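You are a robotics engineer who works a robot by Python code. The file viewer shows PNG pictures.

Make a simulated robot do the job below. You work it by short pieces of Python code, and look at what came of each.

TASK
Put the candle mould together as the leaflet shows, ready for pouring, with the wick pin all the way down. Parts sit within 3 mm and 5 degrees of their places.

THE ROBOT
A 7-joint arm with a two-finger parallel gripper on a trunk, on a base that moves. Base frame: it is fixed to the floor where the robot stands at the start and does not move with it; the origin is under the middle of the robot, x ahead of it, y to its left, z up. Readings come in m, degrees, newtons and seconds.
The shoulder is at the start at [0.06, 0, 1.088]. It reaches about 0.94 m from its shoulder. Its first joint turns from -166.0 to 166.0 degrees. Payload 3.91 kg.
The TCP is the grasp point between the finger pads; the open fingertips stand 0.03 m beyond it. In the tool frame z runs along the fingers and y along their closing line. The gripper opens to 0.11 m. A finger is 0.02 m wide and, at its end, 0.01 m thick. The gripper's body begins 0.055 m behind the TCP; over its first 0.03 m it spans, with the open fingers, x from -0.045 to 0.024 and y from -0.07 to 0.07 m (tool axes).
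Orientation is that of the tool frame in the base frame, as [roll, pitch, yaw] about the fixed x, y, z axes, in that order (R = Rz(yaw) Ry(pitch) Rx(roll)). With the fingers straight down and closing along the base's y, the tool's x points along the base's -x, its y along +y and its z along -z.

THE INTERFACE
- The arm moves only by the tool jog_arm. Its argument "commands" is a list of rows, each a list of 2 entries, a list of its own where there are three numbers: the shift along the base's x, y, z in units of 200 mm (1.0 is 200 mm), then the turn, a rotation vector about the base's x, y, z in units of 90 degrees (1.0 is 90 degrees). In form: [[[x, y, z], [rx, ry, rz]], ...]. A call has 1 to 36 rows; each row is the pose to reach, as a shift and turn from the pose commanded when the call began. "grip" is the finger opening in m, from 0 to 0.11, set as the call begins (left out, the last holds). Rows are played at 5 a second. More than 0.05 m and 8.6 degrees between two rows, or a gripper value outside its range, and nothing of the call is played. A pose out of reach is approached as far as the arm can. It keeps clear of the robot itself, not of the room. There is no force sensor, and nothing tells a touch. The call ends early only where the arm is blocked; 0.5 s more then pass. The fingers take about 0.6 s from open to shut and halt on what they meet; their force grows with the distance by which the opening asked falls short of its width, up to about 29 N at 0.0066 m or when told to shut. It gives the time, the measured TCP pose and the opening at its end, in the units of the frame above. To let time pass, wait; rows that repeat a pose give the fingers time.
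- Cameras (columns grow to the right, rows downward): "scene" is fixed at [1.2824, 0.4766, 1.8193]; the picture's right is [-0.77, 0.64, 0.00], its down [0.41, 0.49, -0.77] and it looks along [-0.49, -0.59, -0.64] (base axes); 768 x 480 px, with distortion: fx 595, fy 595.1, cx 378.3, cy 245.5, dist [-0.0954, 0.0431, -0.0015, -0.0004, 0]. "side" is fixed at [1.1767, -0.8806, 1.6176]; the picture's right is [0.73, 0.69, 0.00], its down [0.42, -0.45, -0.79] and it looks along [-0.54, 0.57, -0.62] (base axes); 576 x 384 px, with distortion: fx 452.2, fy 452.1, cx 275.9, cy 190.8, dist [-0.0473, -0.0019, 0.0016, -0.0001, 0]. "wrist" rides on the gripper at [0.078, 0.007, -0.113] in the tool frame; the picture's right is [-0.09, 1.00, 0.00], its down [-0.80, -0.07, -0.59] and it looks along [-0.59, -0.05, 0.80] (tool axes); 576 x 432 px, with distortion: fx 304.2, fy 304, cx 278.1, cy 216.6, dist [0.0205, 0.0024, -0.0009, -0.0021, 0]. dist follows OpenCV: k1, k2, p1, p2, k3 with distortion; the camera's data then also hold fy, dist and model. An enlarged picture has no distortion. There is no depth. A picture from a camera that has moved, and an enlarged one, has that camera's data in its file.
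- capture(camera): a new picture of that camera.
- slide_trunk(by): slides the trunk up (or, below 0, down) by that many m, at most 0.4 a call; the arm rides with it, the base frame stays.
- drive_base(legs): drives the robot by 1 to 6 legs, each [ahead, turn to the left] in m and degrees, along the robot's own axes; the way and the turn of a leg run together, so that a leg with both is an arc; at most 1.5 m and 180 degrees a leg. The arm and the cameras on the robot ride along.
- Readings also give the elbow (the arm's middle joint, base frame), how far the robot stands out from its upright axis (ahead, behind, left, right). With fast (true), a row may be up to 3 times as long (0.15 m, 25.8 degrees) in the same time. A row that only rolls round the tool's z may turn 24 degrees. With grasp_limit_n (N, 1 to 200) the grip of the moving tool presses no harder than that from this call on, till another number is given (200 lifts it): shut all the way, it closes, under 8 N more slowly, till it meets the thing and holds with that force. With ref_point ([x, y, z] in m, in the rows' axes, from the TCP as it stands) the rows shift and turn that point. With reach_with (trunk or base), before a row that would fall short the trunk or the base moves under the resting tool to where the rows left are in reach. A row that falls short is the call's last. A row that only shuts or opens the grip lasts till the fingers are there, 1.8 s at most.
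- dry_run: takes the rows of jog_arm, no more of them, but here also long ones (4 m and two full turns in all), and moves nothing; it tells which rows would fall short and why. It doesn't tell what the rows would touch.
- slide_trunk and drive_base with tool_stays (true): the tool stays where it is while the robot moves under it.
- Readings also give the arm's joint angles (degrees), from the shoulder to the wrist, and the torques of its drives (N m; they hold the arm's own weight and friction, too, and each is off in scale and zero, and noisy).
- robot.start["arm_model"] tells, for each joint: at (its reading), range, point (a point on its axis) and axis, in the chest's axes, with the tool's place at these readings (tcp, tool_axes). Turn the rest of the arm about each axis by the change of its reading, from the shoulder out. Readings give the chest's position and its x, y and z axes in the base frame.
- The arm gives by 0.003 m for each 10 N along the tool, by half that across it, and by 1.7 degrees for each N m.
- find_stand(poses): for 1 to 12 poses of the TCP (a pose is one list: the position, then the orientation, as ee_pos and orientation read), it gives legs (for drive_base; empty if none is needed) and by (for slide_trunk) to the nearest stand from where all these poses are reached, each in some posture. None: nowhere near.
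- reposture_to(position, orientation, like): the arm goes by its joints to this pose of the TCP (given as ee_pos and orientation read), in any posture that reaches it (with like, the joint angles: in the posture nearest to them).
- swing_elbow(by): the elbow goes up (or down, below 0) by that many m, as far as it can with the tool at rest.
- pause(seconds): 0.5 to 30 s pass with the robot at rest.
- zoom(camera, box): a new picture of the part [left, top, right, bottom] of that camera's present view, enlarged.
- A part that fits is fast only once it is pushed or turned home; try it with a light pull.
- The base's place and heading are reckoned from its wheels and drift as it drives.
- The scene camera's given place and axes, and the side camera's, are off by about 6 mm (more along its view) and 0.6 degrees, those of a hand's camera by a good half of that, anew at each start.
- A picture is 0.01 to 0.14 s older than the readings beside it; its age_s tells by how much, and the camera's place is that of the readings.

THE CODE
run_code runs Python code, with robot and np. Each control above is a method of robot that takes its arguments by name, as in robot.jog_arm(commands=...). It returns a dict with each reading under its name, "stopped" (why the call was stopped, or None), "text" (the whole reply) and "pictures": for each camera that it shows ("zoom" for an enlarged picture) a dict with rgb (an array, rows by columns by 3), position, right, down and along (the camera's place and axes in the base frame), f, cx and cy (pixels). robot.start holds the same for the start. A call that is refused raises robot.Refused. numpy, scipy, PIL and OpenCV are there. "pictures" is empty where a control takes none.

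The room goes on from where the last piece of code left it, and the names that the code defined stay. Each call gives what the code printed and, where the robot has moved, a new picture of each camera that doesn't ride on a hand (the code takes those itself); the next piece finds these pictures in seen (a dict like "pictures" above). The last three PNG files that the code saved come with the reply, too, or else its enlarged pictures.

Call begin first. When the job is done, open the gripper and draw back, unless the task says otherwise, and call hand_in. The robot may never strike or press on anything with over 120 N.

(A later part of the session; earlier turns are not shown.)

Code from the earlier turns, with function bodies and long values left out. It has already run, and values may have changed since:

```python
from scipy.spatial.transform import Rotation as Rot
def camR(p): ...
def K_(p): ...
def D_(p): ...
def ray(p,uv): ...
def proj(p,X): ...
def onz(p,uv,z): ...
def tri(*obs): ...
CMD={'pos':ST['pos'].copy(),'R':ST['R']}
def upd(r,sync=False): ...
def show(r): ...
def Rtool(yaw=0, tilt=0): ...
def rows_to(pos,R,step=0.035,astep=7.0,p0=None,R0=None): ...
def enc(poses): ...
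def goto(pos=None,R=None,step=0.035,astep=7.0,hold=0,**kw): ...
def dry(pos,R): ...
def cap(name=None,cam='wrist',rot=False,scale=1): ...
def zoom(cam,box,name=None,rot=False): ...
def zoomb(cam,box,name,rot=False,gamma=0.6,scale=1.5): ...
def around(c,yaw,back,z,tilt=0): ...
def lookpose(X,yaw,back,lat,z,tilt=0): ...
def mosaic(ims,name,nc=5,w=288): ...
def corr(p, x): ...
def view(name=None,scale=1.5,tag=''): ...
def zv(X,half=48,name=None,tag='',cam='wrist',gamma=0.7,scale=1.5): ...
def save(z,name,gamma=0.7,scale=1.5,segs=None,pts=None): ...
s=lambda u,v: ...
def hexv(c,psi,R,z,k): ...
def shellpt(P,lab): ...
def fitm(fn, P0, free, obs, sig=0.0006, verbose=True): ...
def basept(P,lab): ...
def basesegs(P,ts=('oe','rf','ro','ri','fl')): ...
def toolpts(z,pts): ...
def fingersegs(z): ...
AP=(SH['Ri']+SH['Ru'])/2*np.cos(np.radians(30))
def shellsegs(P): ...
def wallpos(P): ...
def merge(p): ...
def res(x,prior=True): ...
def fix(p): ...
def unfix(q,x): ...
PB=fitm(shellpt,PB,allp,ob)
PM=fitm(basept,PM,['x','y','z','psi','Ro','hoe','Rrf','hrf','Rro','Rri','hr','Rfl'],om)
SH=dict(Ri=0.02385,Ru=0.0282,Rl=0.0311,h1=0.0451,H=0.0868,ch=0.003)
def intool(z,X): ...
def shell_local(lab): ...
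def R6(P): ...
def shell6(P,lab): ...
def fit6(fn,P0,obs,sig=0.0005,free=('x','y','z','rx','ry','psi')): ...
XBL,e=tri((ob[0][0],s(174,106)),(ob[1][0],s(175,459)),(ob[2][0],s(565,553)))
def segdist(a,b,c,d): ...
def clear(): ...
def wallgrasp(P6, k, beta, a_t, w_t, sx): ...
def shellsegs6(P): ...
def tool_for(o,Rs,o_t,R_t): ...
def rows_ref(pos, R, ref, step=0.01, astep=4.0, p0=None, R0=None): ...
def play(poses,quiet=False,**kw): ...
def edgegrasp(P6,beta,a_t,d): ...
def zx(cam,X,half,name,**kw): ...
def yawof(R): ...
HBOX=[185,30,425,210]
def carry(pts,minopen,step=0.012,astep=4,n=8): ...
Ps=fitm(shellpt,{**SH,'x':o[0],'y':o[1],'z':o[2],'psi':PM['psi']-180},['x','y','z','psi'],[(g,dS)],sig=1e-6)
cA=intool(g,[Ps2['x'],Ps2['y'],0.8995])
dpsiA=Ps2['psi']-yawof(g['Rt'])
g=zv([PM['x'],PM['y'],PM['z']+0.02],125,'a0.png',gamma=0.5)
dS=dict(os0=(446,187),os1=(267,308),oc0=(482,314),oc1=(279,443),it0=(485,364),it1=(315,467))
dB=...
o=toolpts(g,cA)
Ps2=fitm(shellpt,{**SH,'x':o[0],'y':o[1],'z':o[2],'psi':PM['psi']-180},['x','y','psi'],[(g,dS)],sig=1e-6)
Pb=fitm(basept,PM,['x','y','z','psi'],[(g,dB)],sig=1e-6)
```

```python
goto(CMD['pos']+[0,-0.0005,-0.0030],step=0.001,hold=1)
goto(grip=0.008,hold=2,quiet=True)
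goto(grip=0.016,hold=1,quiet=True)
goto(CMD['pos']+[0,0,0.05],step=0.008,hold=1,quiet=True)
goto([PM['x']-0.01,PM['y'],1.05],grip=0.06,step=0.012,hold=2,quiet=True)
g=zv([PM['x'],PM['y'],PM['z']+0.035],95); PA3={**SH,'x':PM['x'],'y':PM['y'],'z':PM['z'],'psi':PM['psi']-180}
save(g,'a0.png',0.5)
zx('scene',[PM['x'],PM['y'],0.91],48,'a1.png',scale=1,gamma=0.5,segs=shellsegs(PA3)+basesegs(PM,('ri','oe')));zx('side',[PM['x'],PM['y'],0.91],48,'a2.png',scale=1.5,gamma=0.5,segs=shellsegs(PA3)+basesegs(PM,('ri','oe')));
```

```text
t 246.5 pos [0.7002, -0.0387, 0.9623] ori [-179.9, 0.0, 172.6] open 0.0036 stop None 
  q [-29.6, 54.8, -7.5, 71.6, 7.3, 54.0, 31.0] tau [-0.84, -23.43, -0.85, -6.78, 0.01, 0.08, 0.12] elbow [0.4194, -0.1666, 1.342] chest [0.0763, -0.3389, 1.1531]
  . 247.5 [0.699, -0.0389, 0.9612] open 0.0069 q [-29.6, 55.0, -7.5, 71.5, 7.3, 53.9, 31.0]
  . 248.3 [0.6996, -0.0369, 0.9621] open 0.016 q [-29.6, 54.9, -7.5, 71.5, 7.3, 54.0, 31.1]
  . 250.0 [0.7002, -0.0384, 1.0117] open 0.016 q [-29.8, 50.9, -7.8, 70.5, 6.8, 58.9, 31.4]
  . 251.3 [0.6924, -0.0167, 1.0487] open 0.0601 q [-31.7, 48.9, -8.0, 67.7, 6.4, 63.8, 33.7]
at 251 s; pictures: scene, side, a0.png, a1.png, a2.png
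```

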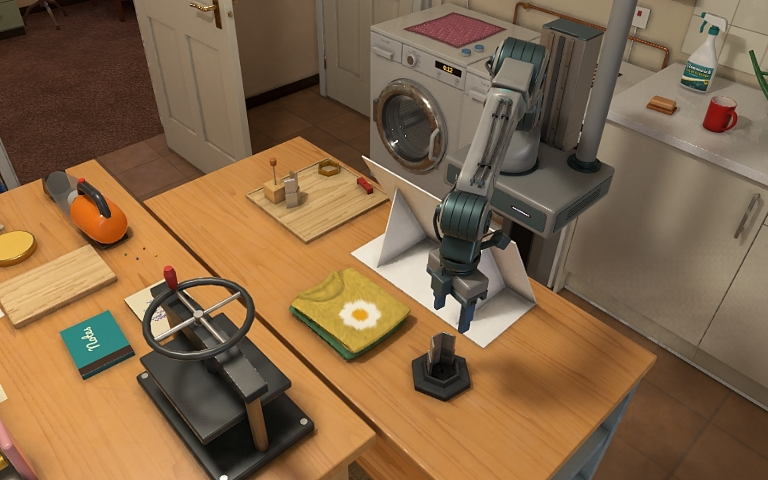

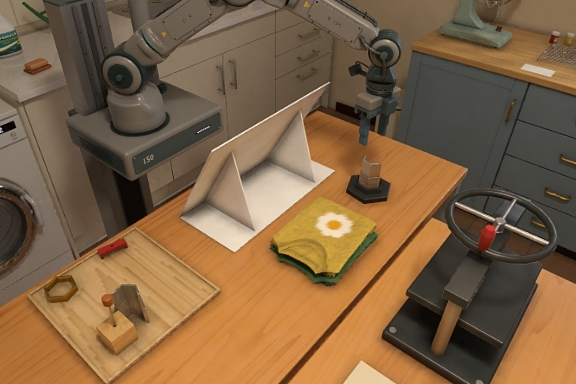

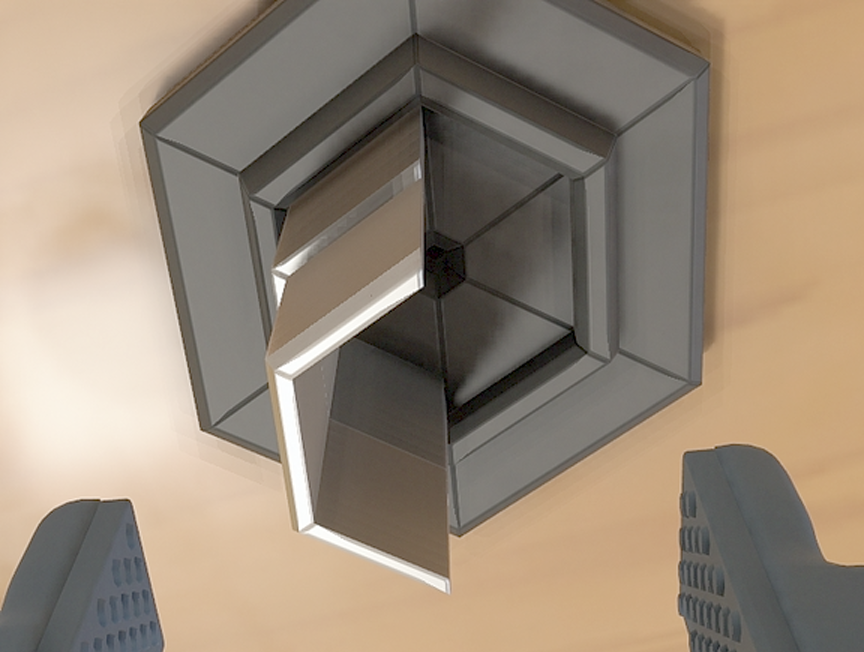

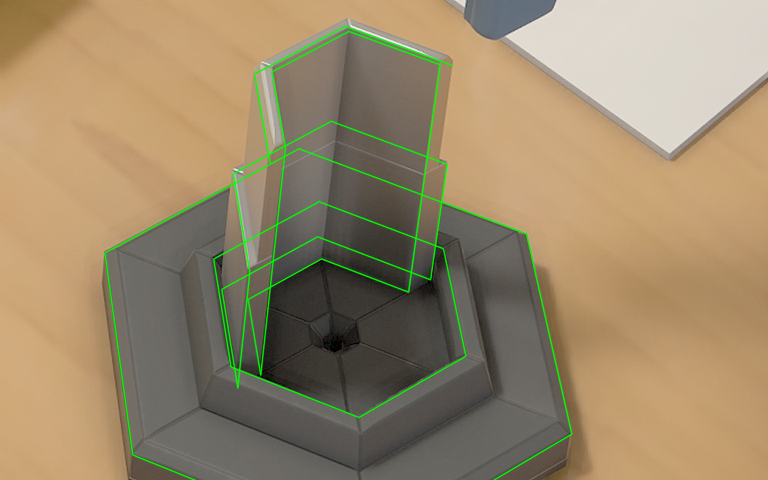

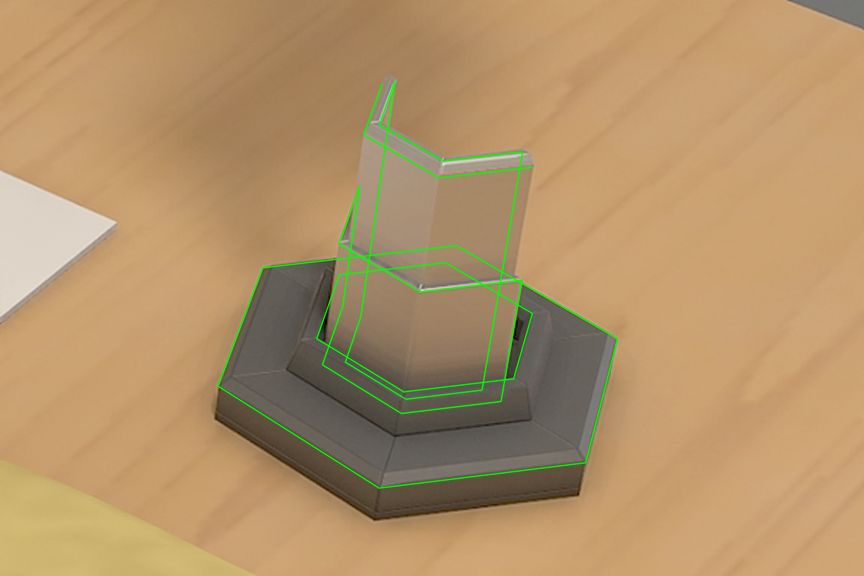

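```python
dS=dict(os0=(421,158),os1=(273,270),oc0=(424,250),oc1=(266,356),it0=(424,287),it1=(294,376),it2=(314,523),it3=(448,580),oc2=(293,529))
dB=dict(oe2=(710,62),oe1=(702,384),oe4=(139,123),oe5=(202,430),oe0=(457,535),rf3=(415,33),rf2=(616,135),rf4=(238,173),ro3=(417,66),ro2=(608,162),ro4=(250,197),ro1=(611,360),ri3=(419,95),ri2=(584,178),ri4=(275,209),ri1=(590,353),fl1=(573,329))
Pb=fitm(basept,PM,['x','y','z','psi'],[(g,dB)],sig=1e-6)
Ps=fitm(shellpt,{**PA3,'z':Pb['z']},['x','y','psi'],[(g,dS)],sig=1e-6)
Ps=fitm(shellpt,{**PA3,'z':Pb['z']},['x','y','z','psi'],[(g,dS)],sig=1e-6)
goto([0.70,-0.10,1.10],Rtool(-30,0),step=0.03,quiet=True); clear()
goto([0.69,-0.56,1.10],step=0.03,quiet=True); clear()
KN=np.array([0.6165,-0.736,0.985])
K_v=[]
goto(*lookpose(KN,-100,0.02,0,1.05),hold=2,grip=0.08,quiet=True); K_v.append(zv(KN-[0,0,0.025],75,'a0.png'))
goto(*lookpose(KN,-10,0.02,0,1.05),hold=2,quiet=True); K_v.append(zv(KN-[0,0,0.025],75,'a1.png'))
ks=zx('scene',KN-[0,0,0.03],48,'a2.png',scale=1)
```

```text
{'x': 0.7039, 'y': -0.0157, 'z': 0.8766, 'psi': 83.044, 'Ro': 0.0636, 'hoe': -0.0035, 'Rrf': 0.0426, 'hrf': -0.0007, 'Rro': 0.0391, 'Rri': 0.0341, 'hr': 0.0104, 'Rfl': 0.0316}
rms px 0.69 max 2.1 shifts mm [[0.0, 0.0, 0.0]]
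{'Ri': 0.0238, 'Ru': 0.0282, 'Rl': 0.0311, 'h1': 0.0451, 'H': 0.0868, 'ch': 0.003, 'x': 0.704, 'y': -0.016, 'z': 0.8766, 'psi': -97.8409}
rms px 0.78 max 1.7 shifts mm [[0.0, 0.0, 0.0]]
{'Ri': 0.0238, 'Ru': 0.0282, 'Rl': 0.0311, 'h1': 0.0451, 'H': 0.0868, 'ch': 0.003, 'x': 0.7037, 'y': -0.0159, 'z': 0.8773, 'psi': -97.8319}
rms px 0.73 max 1.6 shifts mm [[0.0, -0.0, 0.0]]
  . 252.6 [0.6997, -0.1034, 1.1002] open 0.0601 q [-29.3, 41.2, -15.4, 74.6, 11.0, 65.3, 45.4]
  leaflet clearance: forearm 0.221 hand 0.154 cam 0.129
  . 256.2 [0.6885, -0.5614, 1.0987] open 0.0601 q [13.8, 39.5, -17.6, 78.3, 12.4, 63.9, -0.5]
  leaflet clearance: forearm 0.233 hand 0.184 cam 0.138
  . 258.9 [0.6192, -0.7178, 1.0509] open 0.0803 q [21.8, 48.8, -33.3, 75.6, 27.6, 63.8, 44.4]
  . 261.9 [0.5967, -0.734, 1.0481] open 0.0803 q [35.6, 44.0, -12.7, 78.0, 10.1, 59.2, -37.6]
at 262 s; pictures: scene, side, a0.png, a1.png, a2.png
```

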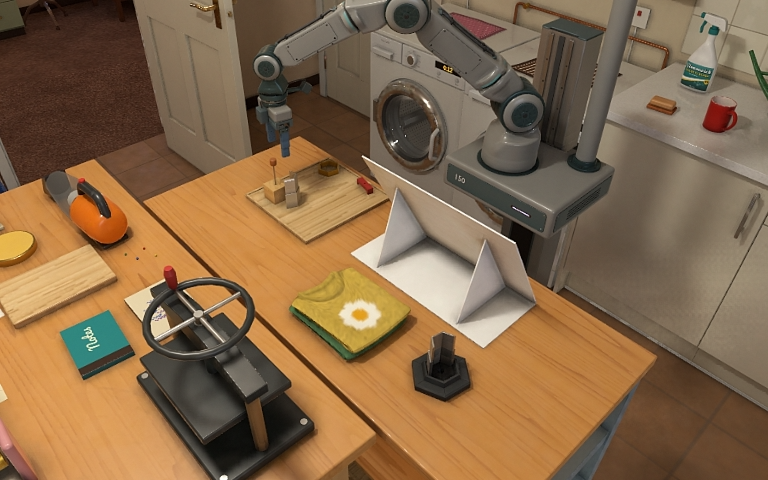

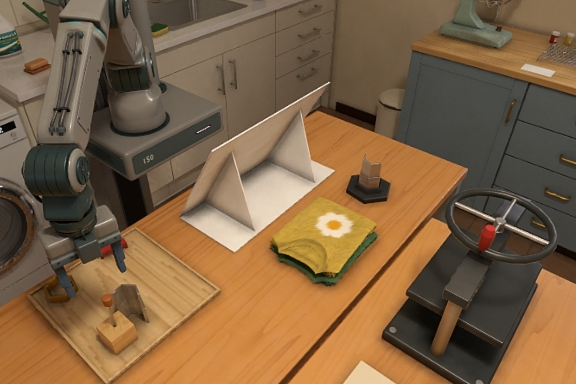

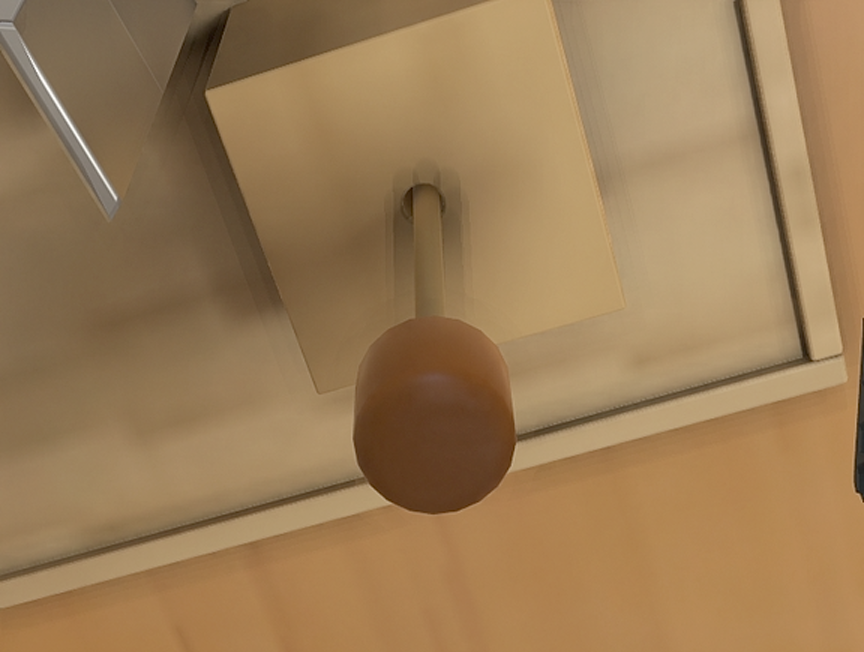

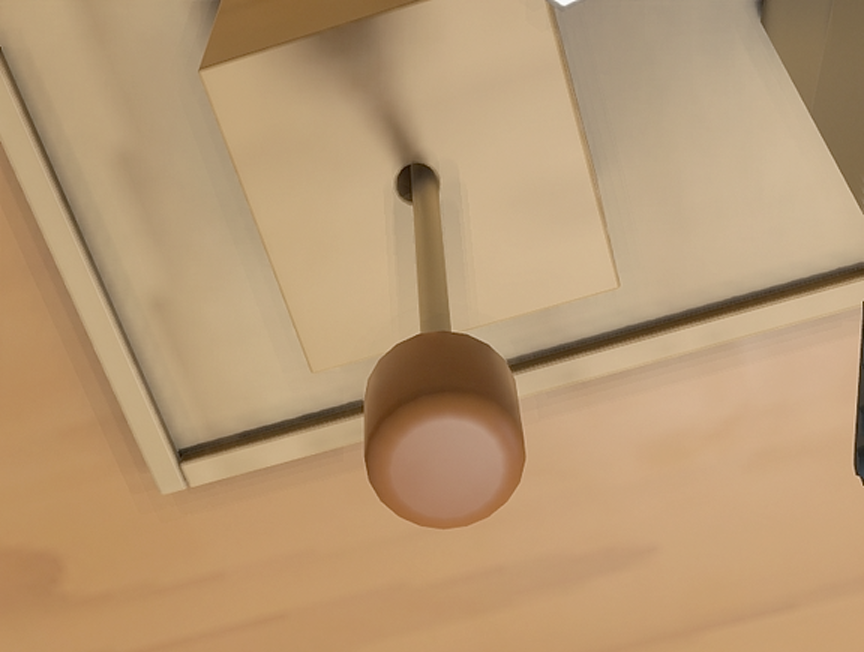

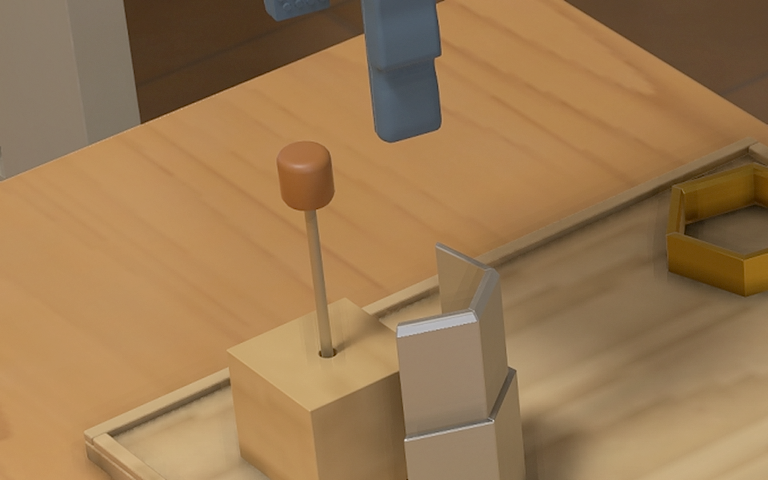

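```python
kt,e=tri((K_v[0],s(435,441)),(K_v[1],s(444,465)),(ks,(304,154))); print('knob top',kt,e)
print('knob dia',161/1.5/K_v[1]['f']*((kt-K_v[1]['position'])@K_v[1]['along']),'rod',27/1.5/K_v[1]['f']*((XBL-K_v[1]['position'])@K_v[1]['along']),'hole',44/1.5/K_v[1]['f']*((XBL-K_v[1]['position'])@K_v[1]['along']))
wb=wallpos(PB); print(wb,PB['psi']-90)
goto([*wb,1.05],Rtool(PB['psi']-90,0),grip=0.02,quiet=True)
goto([*wb,1.003],step=0.012,hold=2); clear()
g=zv([*wb,0.925],110,'a0.png')
```

```text
knob top [ 0.6173 -0.7345  0.9946] [0.0005436852826008564, 0.0003113259790125196, 0.0003200353064541443]
knob dia 0.017676135744396686 rod 0.003955254013636375 hole 0.006445599133333352
[ 0.5875 -0.6788] 41.272365133238594
  . 263.9 [0.5863, -0.6784, 1.0497] open 0.0198 q [39.6, 37.4, -0.4, 89.1, 0.1, 53.3, -78.8]
t 265.4 pos [0.5873, -0.6793, 1.002] ori [-179.8, -0.1, -138.7] open 0.0198 stop None 
  q [38.7, 41.4, -1.7, 90.6, 1.4, 47.9, -79.5] tau [-0.97, -20.74, -0.02, -6.58, -0.04, 0.03, 0.1] elbow [0.3614, -0.5013, 1.4135] chest [0.0764, -0.3391, 1.1529]
  leaflet clearance: forearm 0.248 hand 0.253 cam 0.298
at 265 s; pictures: scene, side, a0.png
```

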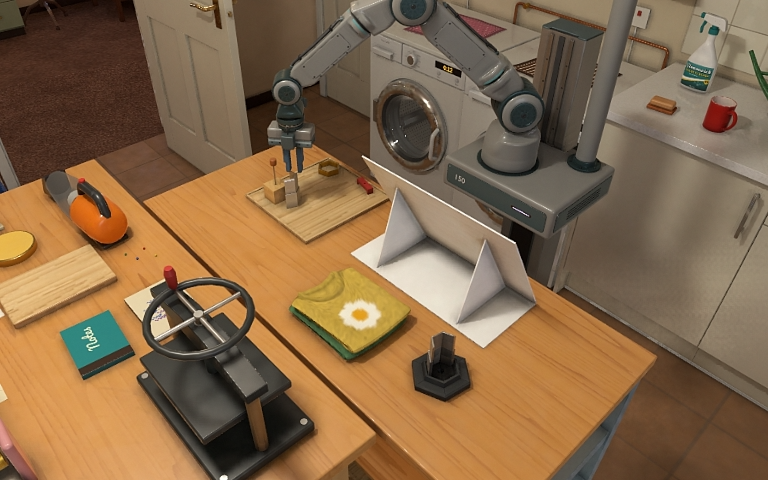

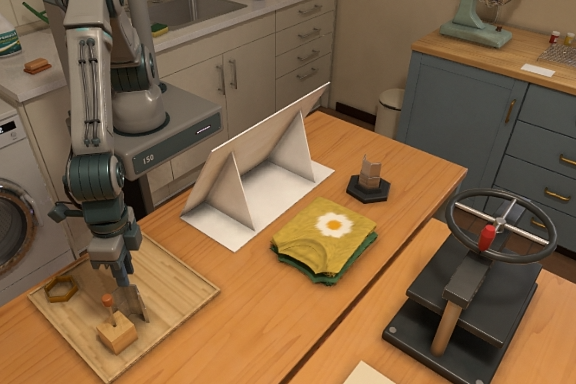

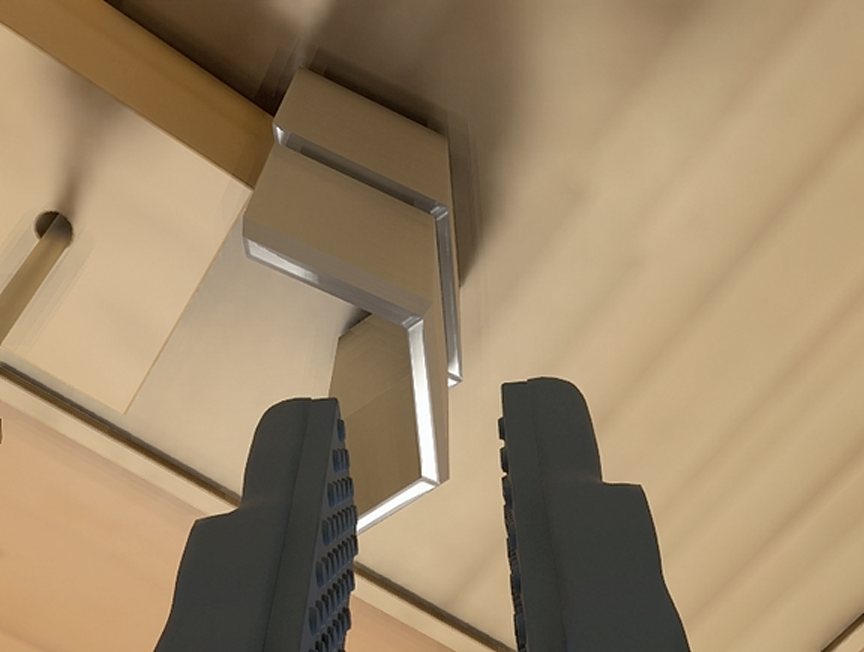

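```python
Pg=fitm(shellpt,PB,['x','y','z','psi'],[(g,dict(ob3=(300,66),ob2=(447,136),os3=(273,122),os2=(448,206),os1=(462,379),oc3=(244,217),oc2=(434,302),oc1=(449,479),it3=(246,254),it2=(408,329),it1=(420,476)))],sig=1e-6)
d=np.r_[wallpos(Pg),Pg['z']+Pg['H']-0.002]-g['tcp']; print(d,yawof(g['Rt']),Pg['psi']-90)
Tc=CMD['pos']+d
goto(Tc+[0,0,0.035],step=0.008,quiet=True)
goto(Tc,step=0.008,hold=2)
g=zv([*wb,0.92],120); save(g,'a0.png',segs=shellsegs(Pg)+fingersegs(g)); print(intool(g,np.r_[wallpos(Pg),Pg['z']+Pg['H']]))
zx('scene',KN-[0,0,0.0],48,'a2.png',scale=1);
```

```text
{'x': 0.6023, 'y': -0.6962, 'z': 0.869, 'psi': 131.1687, 'Ri': 0.0238, 'Ru': 0.0282, 'Rl': 0.0311, 'h1': 0.0451, 'H': 0.0868, 'ch': 0.003}
rms px 0.69 max 1.9 shifts mm [[-0.0, 0.0, 0.0]]
[-0.0001 -0.     -0.0484] 41.271004191972885 41.16869109068983
  . 266.2 [0.5873, -0.6789, 0.9906] open 0.0198 q [38.7, 42.6, -1.6, 90.8, 1.4, 46.4, -79.5]
t 267.7 pos [0.5863, -0.6795, 0.9545] ori [-179.8, -0.1, -138.7] open 0.0198 stop None 
  q [38.9, 45.9, -1.4, 91.3, 1.3, 42.6, -79.5] tau [-0.6, -21.72, -0.01, -5.43, -0.01, 0.04, 0.05] elbow [0.3771, -0.5141, 1.3888] chest [0.0761, -0.339, 1.153]
[-0.0008 -0.0011 -0.0016]
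at 268 s; pictures: scene, side, a0.png, a2.png
```

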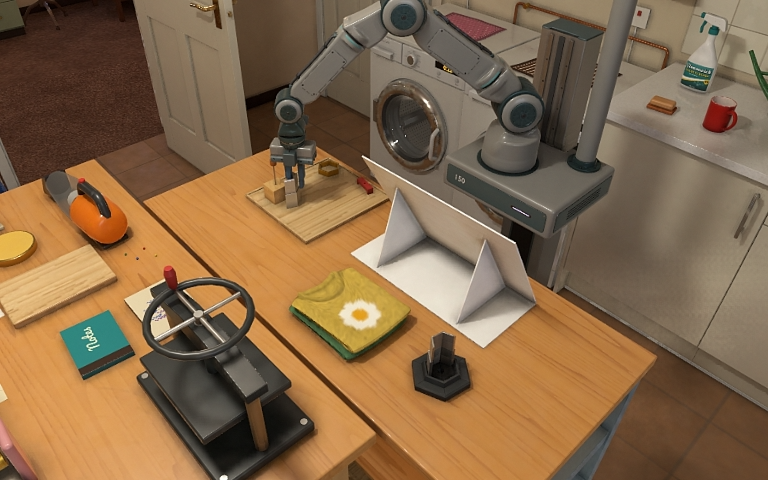

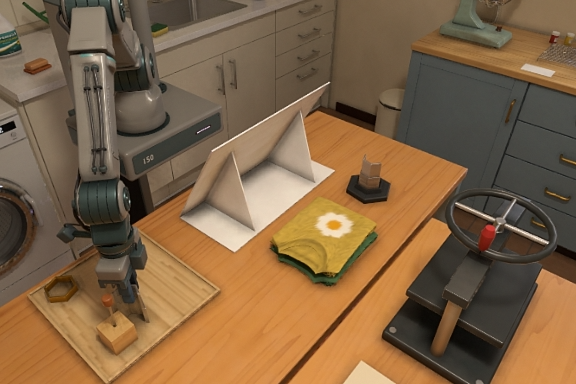

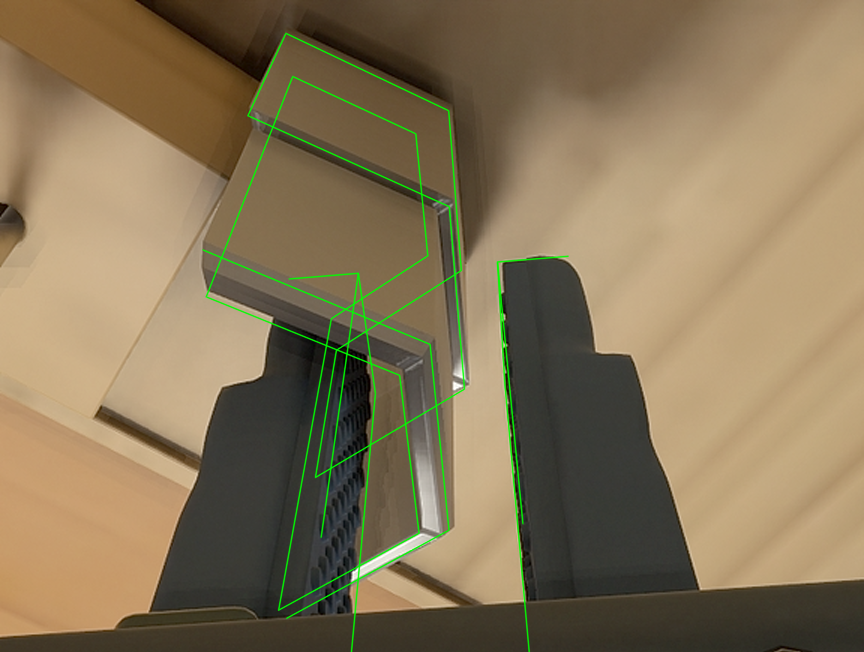

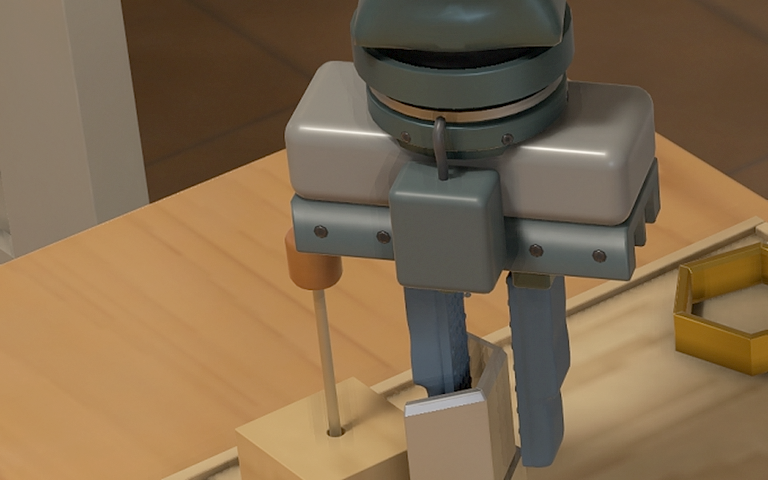

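```python
goto(CMD['pos']+CMD['R'].apply([-0.0003,-0.0006,0]),grip=0.010,hold=1,quiet=True)
goto(grip=0.0,hold=3,quiet=True)
goto(CMD['pos']+[0,0,0.008],step=0.003,hold=1,quiet=True)
h0=zoom('wrist',HBOX)['rgb']
carry([([CMD['pos'][0],CMD['pos'][1],1.02],None),([0.61,-0.60,1.02],None),([0.70,-0.55,1.02],None),([0.705,-0.42,1.02],None),([0.705,-0.28,1.02],None),([0.705,-0.16,1.02],None)],0.002)
h1=zoom('wrist',HBOX)['rgb']
mosaic([h0,h1],'m.png',2,576)
```

```text
. 268.5 [0.5873, -0.6809, 0.9526] open 0.0091 q [38.9, 46.0, -1.4, 91.1, 1.3, 42.7, -79.5]
  . 269.7 [0.5873, -0.6808, 0.9524] open 0.0034 q [38.9, 46.1, -1.4, 91.0, 1.3, 42.8, -79.5]
  . 270.7 [0.587, -0.6795, 0.9614] open 0.0034 q [38.9, 45.3, -1.4, 91.0, 1.3, 43.6, -79.5]
  . 272.1 [0.5868, -0.68, 1.0195] open 0.0034 q [38.9, 39.9, -1.3, 90.1, 1.0, 49.8, -79.2]
  leaflet clearance: forearm 0.255 hand 0.254 cam 0.301
  . 274.1 [0.6085, -0.6006, 1.017] open 0.0034 q [31.1, 36.8, -0.9, 96.0, 0.6, 47.0, -70.9]
  leaflet clearance: forearm 0.198 hand 0.180 cam 0.220
  . 276.2 [0.6895, -0.5567, 1.0202] open 0.0034 q [23.9, 43.6, -0.5, 82.9, 0.2, 53.4, -63.1]
  . 277.0 [0.6991, -0.5518, 1.0198] open 0.0034 q [23.1, 44.7, -0.4, 80.8, 0.2, 54.4, -62.2]
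  leaflet clearance: forearm 0.182 hand 0.185 cam 0.186
  . 279.0 [0.7036, -0.4568, 1.0199] open 0.0034 q [14.5, 41.5, 0.0, 87.0, -0.3, 51.4, -53.0]
  . 280.0 [0.704, -0.4202, 1.0191] open 0.0034 q [11.0, 40.9, 0.2, 88.2, -0.4, 50.8, -49.3]
  leaflet clearance: forearm 0.160 hand 0.142 cam 0.088
  . 282.1 [0.7041, -0.3267, 1.0196] open 0.0034 q [1.1, 40.2, -0.7, 89.7, 0.3, 50.0, -40.5]
  . 283.3 [0.703, -0.2795, 1.0194] open 0.0034 q [-3.5, 40.5, -0.4, 89.2, 0.0, 50.3, -35.5]
  leaflet clearance: forearm 0.165 hand 0.148 cam 0.083
  . 285.4 [0.7035, -0.1931, 1.0193] open 0.0034 q [-11.7, 42.5, 0.0, 85.3, -0.3, 52.2, -26.8]
  . 286.4 [0.7035, -0.1602, 1.0206] open 0.0034 q [-14.6, 43.7, 0.2, 82.8, -0.5, 53.5, -23.7]
  leaflet clearance: forearm 0.167 hand 0.155 cam 0.090
at 286 s; pictures: scene, side, m.png
```

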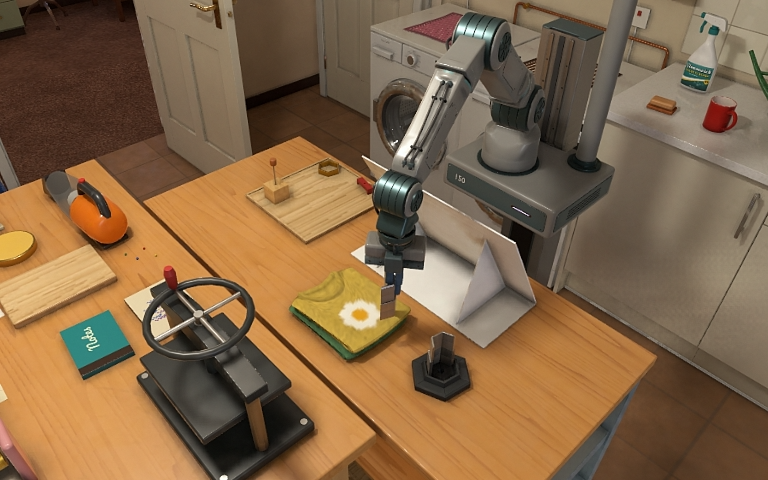

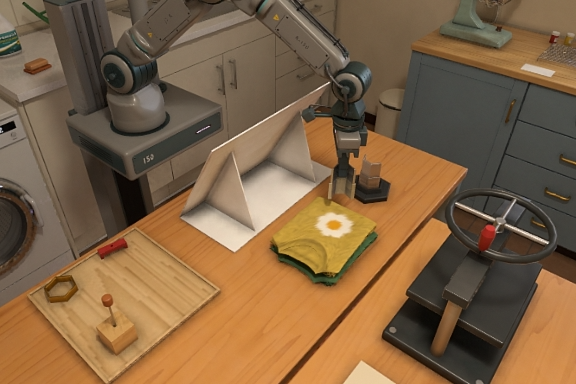

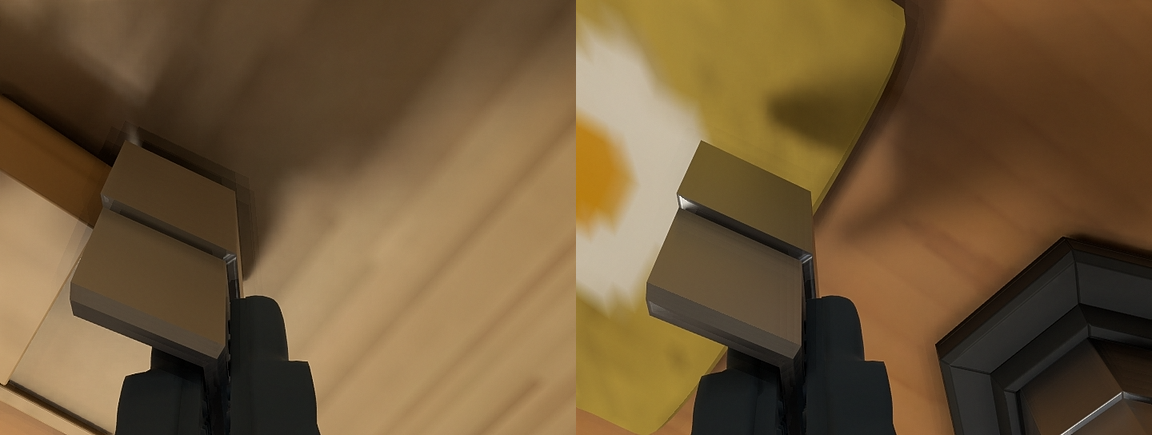

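```python
Rp=Rtool(PM['psi']-90,0); cB=np.array([0,-AP,0.0845]); nB=Rp.apply([0,1,0]); Tp=np.array([PM['x'],PM['y'],PM['z']])-Rp.apply(cB); print(Tp)
carry([([0.705,-0.13,1.07],None),([Tp[0],Tp[1]+0.015,1.07],Rp),(Tp+nB*0.012+[0,0,0.06],None),(Tp+nB*0.005+[0,0,0.016],None)],0.002,step=0.01)
goto(hold=1)
g=zv([PM['x'],PM['y'],PM['z']+0.03],135,'a0.png',gamma=0.5); print(g['tcp'])
```

```text
[0.7065 0.006  0.9612]
  . 288.0 [0.7027, -0.1306, 1.0687] open 0.0034 q [-17.2, 41.5, 0.4, 78.2, -0.6, 60.4, -20.9]
  leaflet clearance: forearm 0.200 hand 0.156 cam 0.107
  . 290.0 [0.7047, -0.0574, 1.0675] open 0.0034 q [-26.2, 46.3, -4.4, 69.3, 3.4, 64.5, 6.8]
  . 292.1 [0.7048, 0.0197, 1.069] open 0.0034 q [-33.6, 53.3, -8.9, 55.8, 7.6, 71.1, 35.3]
  leaflet clearance: forearm 0.186 hand 0.167 cam 0.116
  . 293.5 [0.7067, 0.0174, 1.0198] open 0.0034 q [-33.2, 56.1, -8.5, 58.7, 7.9, 65.5, 34.8]
  leaflet clearance: forearm 0.153 hand 0.168 cam 0.101
  . 295.0 [0.7065, 0.0111, 0.9749] open 0.0034 q [-32.7, 58.5, -8.1, 61.4, 8.1, 60.3, 34.0]
  leaflet clearance: forearm 0.123 hand 0.167 cam 0.103
t 295.4 pos [0.7068, 0.011, 0.9747] ori [179.8, 0.2, 173.0] open 0.0034 stop None 
  q [-32.7, 58.6, -8.1, 61.4, 8.1, 60.3, 34.0] tau [-0.59, -25.55, -0.67, -7.3, -0.01, 0.07, 0.09] elbow [0.4189, -0.1426, 1.3238] chest [0.0778, -0.3382, 1.1548]
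[0.7065 0.0106 0.9752]
at 295 s; pictures: scene, side, a0.png
```

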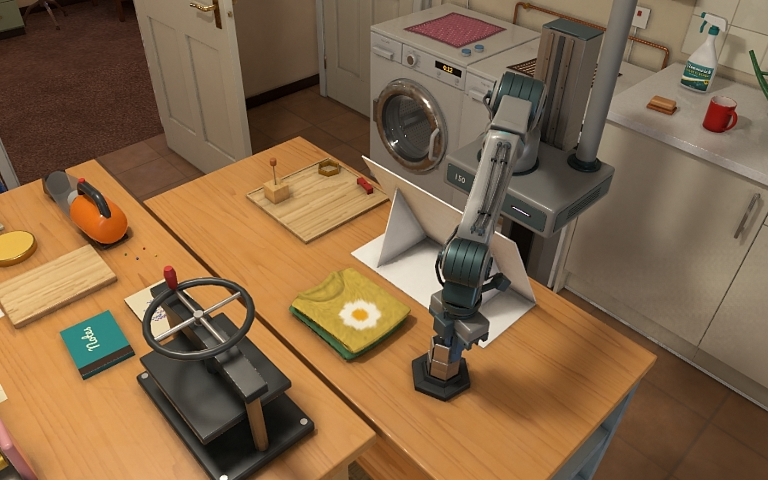

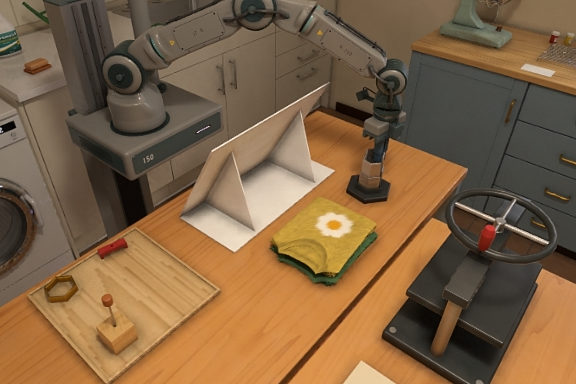

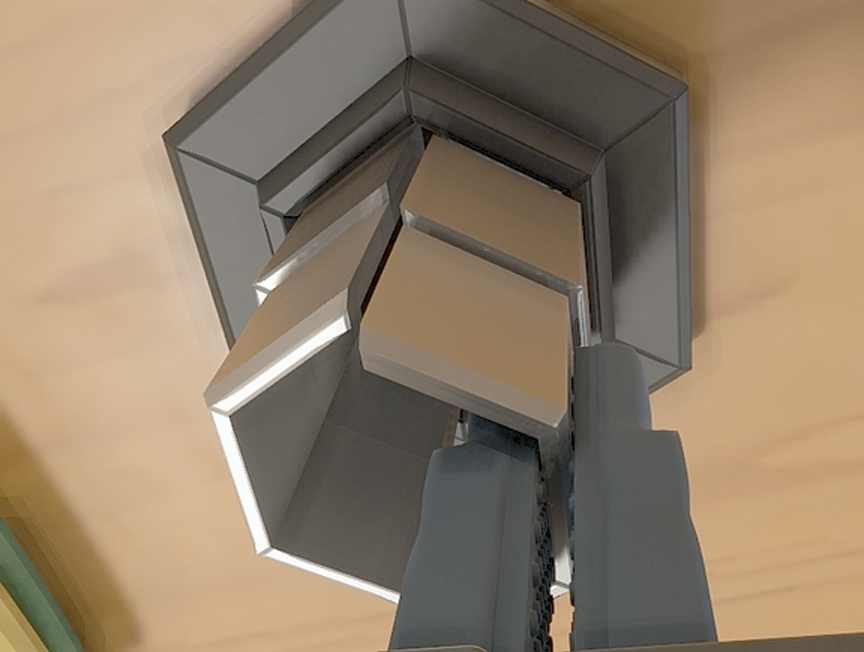

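```python
dSB=dict(ob3=(433,134),ob2=(580,202),os3=(400,207),os2=(582,287),oc3=(360,322),oc2=(567,408),it3=(364,368),it2=(537,439))
dSA=dict(os0=(387,182),os1=(253,285),oc0=(347,288),oc1=(203,395),it0=(351,329),it1=(230,415),it2=(271,546))
dB=dict(oe2=(689,84),oe1=(692,369),oe4=(162,134),rf3=(410,56),rf2=(605,150),rf4=(256,181),ro3=(408,89),ro2=(591,178),ro4=(259,205),ri3=(412,117))
o=toolpts(g,cB); print('nominal',o)
Pb=fitm(basept,PM,['x','y','z','psi'],[(g,dB)],sig=1e-6)
Pb=fitm(basept,PM,['x','y','psi'],[(g,dB)],sig=1e-6)
Pa=fitm(shellpt,PA3,['x','y','psi'],[(g,dSA)],sig=1e-6)
Ps=fitm(shellpt,{**SH,'x':o[0],'y':o[1],'z':o[2],'psi':PM['psi']},['x','y','z','psi'],[(g,dSB)],sig=1e-6)
Ps=fitm(shellpt,{**SH,'x':o[0],'y':o[1],'z':o[2],'psi':PM['psi']},['x','y','psi'],[(g,dSB)],sig=1e-6)
P6=fit6(shell6,dict(x=o[0],y=o[1],z=o[2],rx=0.,ry=0.,psi=0.,R0=Rot.from_euler('z',PM['psi'],degrees=True)),[(g,dSB)],sig=1e-6)
zx('scene',[PM['x'],PM['y'],0.91],48,'a1.png',scale=1.3,gamma=0.5,segs=shellsegs(Ps)+basesegs(PM,('ri','oe')));zx('side',[PM['x'],PM['y'],0.91],48,'a2.png',scale=1.5,gamma=0.5,segs=shellsegs(Ps)+basesegs(PM,('ri','oe')));
```

```text
nominal [ 0.704  -0.0115  0.8906]
{'x': 0.7032, 'y': -0.0159, 'z': 0.8765, 'psi': 82.7749, 'Ro': 0.0636, 'hoe': -0.0035, 'Rrf': 0.0426, 'hrf': -0.0007, 'Rro': 0.0391, 'Rri': 0.0341, 'hr': 0.0104, 'Rfl': 0.0316}
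rms px 0.74 max 1.6 shifts mm [[-0.0, -0.0, -0.0]]
{'x': 0.7032, 'y': -0.0158, 'z': 0.8767, 'psi': 82.7742, 'Ro': 0.0636, 'hoe': -0.0035, 'Rrf': 0.0426, 'hrf': -0.0007, 'Rro': 0.0391, 'Rri': 0.0341, 'hr': 0.0104, 'Rfl': 0.0316}
rms px 0.74 max 1.7 shifts mm [[-0.0, -0.0, -0.0]]
{'Ri': 0.0238, 'Ru': 0.0282, 'Rl': 0.0311, 'h1': 0.0451, 'H': 0.0868, 'ch': 0.003, 'x': 0.7031, 'y': -0.0162, 'z': 0.8767, 'psi': -97.3325}
rms px 0.63 max 1.3 shifts mm [[-0.0, -0.0, 0.0]]
{'Ri': 0.0238, 'Ru': 0.0282, 'Rl': 0.0311, 'h1': 0.0451, 'H': 0.0868, 'ch': 0.003, 'x': 0.7035, 'y': -0.0118, 'z': 0.8904, 'psi': 83.0003}
rms px 1.0 max 2.6 shifts mm [[-0.0, -0.0, -0.0]]
{'Ri': 0.0238, 'Ru': 0.0282, 'Rl': 0.0311, 'h1': 0.0451, 'H': 0.0868, 'ch': 0.003, 'x': 0.7033, 'y': -0.0118, 'z': 0.8906, 'psi': 82.9631}
rms px 1.01 max 2.6 shifts mm [[-0.0, 0.0, -0.0]]
  mean [0.  0.1] rms 0.72 max 1.8
pos [ 0.7038 -0.0114  0.891 ] axes(cols)
 [[ 0.1154 -0.9933 -0.0077]
 [ 0.9933  0.1155 -0.0035]
 [ 0.0043 -0.0072  1.    ]]
at 295 s; pictures: a1.png, a2.png
```

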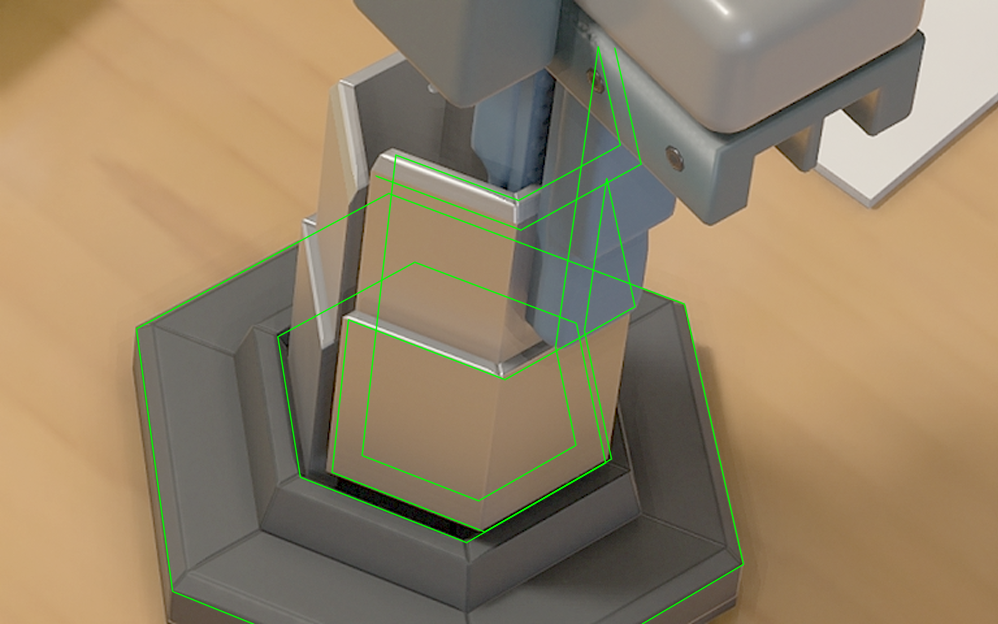

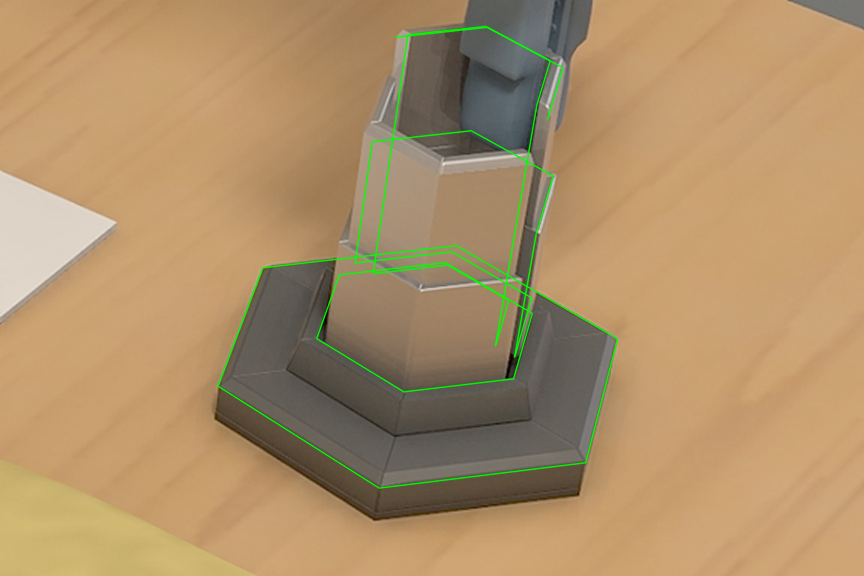

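```python
cB=intool(g,[0.7036,-0.0116,0.8908]); print(cB)
dR=Rot.from_rotvec(np.radians([0,0.25,-0.25])); Rn=dR*CMD['R']
Pn=CMD['pos']+CMD['R'].apply(cB)+[-0.0004,-0.0039,0]-Rn.apply(cB)
goto(Pn,Rn,step=0.0015,hold=1,quiet=True)
goto(Pn+[0,0,-0.004],step=0.0015,hold=1)
g=zv([PM['x'],PM['y'],PM['z']+0.03],135,'a0.png',gamma=0.5); print(g['tcp'],toolpts(g,cB))
zx('scene',[PM['x'],PM['y'],0.91],48,'a1.png',scale=1.3,gamma=0.5);
```

```text
[ 0.0004 -0.0226  0.0843]
  . 296.4 [0.7065, 0.0061, 0.9765] open 0.0034 q [-32.6, 58.4, -8.3, 61.5, 8.0, 60.8, 34.3]
t 297.2 pos [0.7072, 0.0061, 0.9733] ori [-179.8, -0.2, 172.5] open 0.0034 stop None 
  q [-32.6, 58.7, -8.3, 61.6, 8.0, 60.4, 34.3] tau [-0.36, -24.89, -0.87, -7.52, -0.02, 0.18, -0.01] elbow [0.42, -0.1422, 1.3222] chest [0.0779, -0.3381, 1.1548]
[0.707  0.0066 0.9728] [ 0.7034 -0.0161  0.8886]
at 297 s; pictures: scene, side, a0.png, a1.png
```

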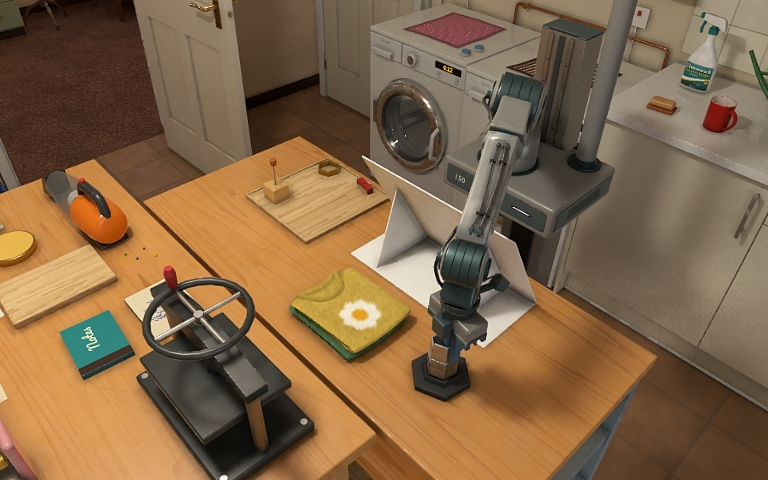

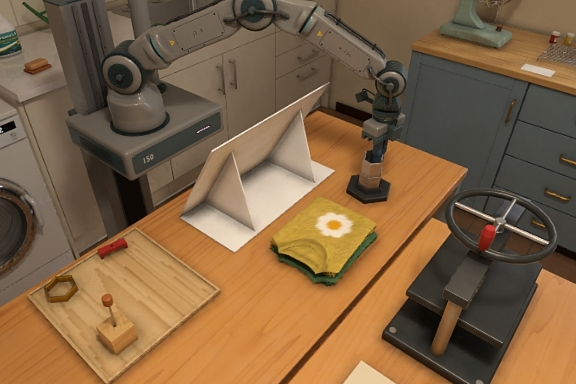

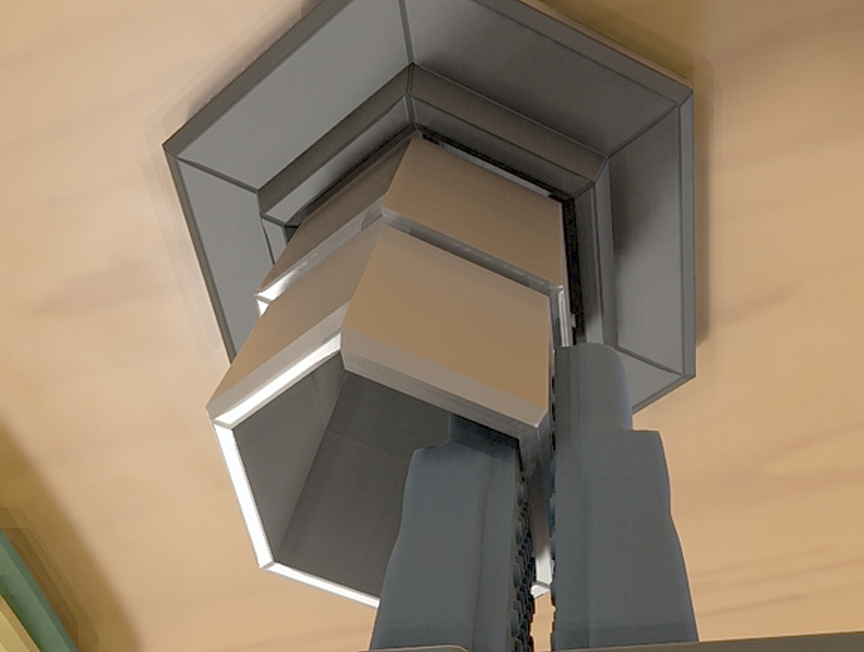

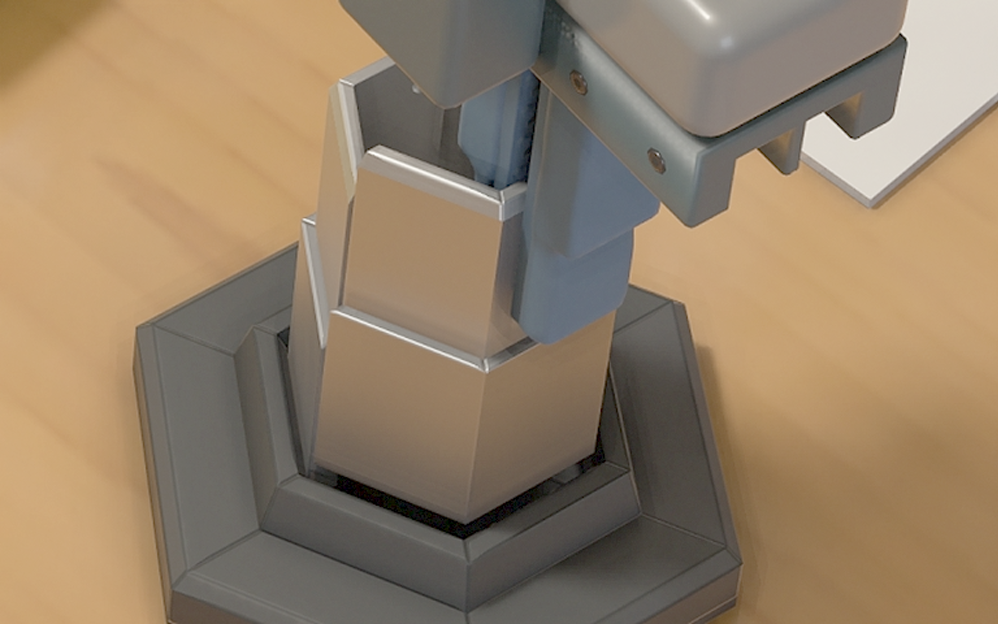

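```python
for dz in (0.003,0.003,0.003,0.002):
    r=goto(CMD['pos']+[0,0,-dz],step=0.001,hold=1,quiet=True); v=view(); print('   cmd',CMD['pos'],'shell',toolpts(v,cB),r['joint torques'])
g=zv([PM['x'],PM['y'],PM['z']+0.03],135,'a0.png',gamma=0.5)
zx('scene',[PM['x'],PM['y'],0.91],48,'a1.png',scale=1.3,gamma=0.5);
```

```text
. 298.3 [0.7058, 0.0065, 0.969] open 0.0034 q [-32.6, 59.1, -8.2, 61.6, 8.1, 60.1, 34.3]
   cmd [0.7072 0.0071 0.9702] shell [ 0.7023 -0.0157  0.8847] [-0.55, -25.47, -0.85, -7.11, 0.04, 0.01, 0.06]
  . 299.5 [0.7068, 0.0057, 0.9673] open 0.0034 q [-32.6, 59.2, -8.2, 61.6, 8.1, 59.9, 34.3]
   cmd [0.7072 0.0071 0.9672] shell [ 0.7036 -0.0167  0.8827] [-0.9, -25.21, -1.01, -7.55, -0.04, 0.13, 0.1]
  . 300.6 [0.7072, 0.0069, 0.9627] open 0.0034 q [-32.5, 59.5, -8.2, 61.7, 8.1, 59.5, 34.3]
   cmd [0.7072 0.0071 0.9642] shell [ 0.7036 -0.0162  0.8786] [-0.59, -25.66, -0.93, -7.05, -0.03, 0.04, 0.1]
  . 301.5 [0.7055, 0.0059, 0.9607] open 0.0034 q [-32.6, 59.7, -8.2, 61.6, 8.1, 59.5, 34.3]
   cmd [0.7072 0.0071 0.9622] shell [ 0.703  -0.0167  0.8771] [-0.74, -25.09, -0.86, -6.77, -0.02, -0.05, 0.11]
at 302 s; pictures: scene, side, a0.png, a1.png
```

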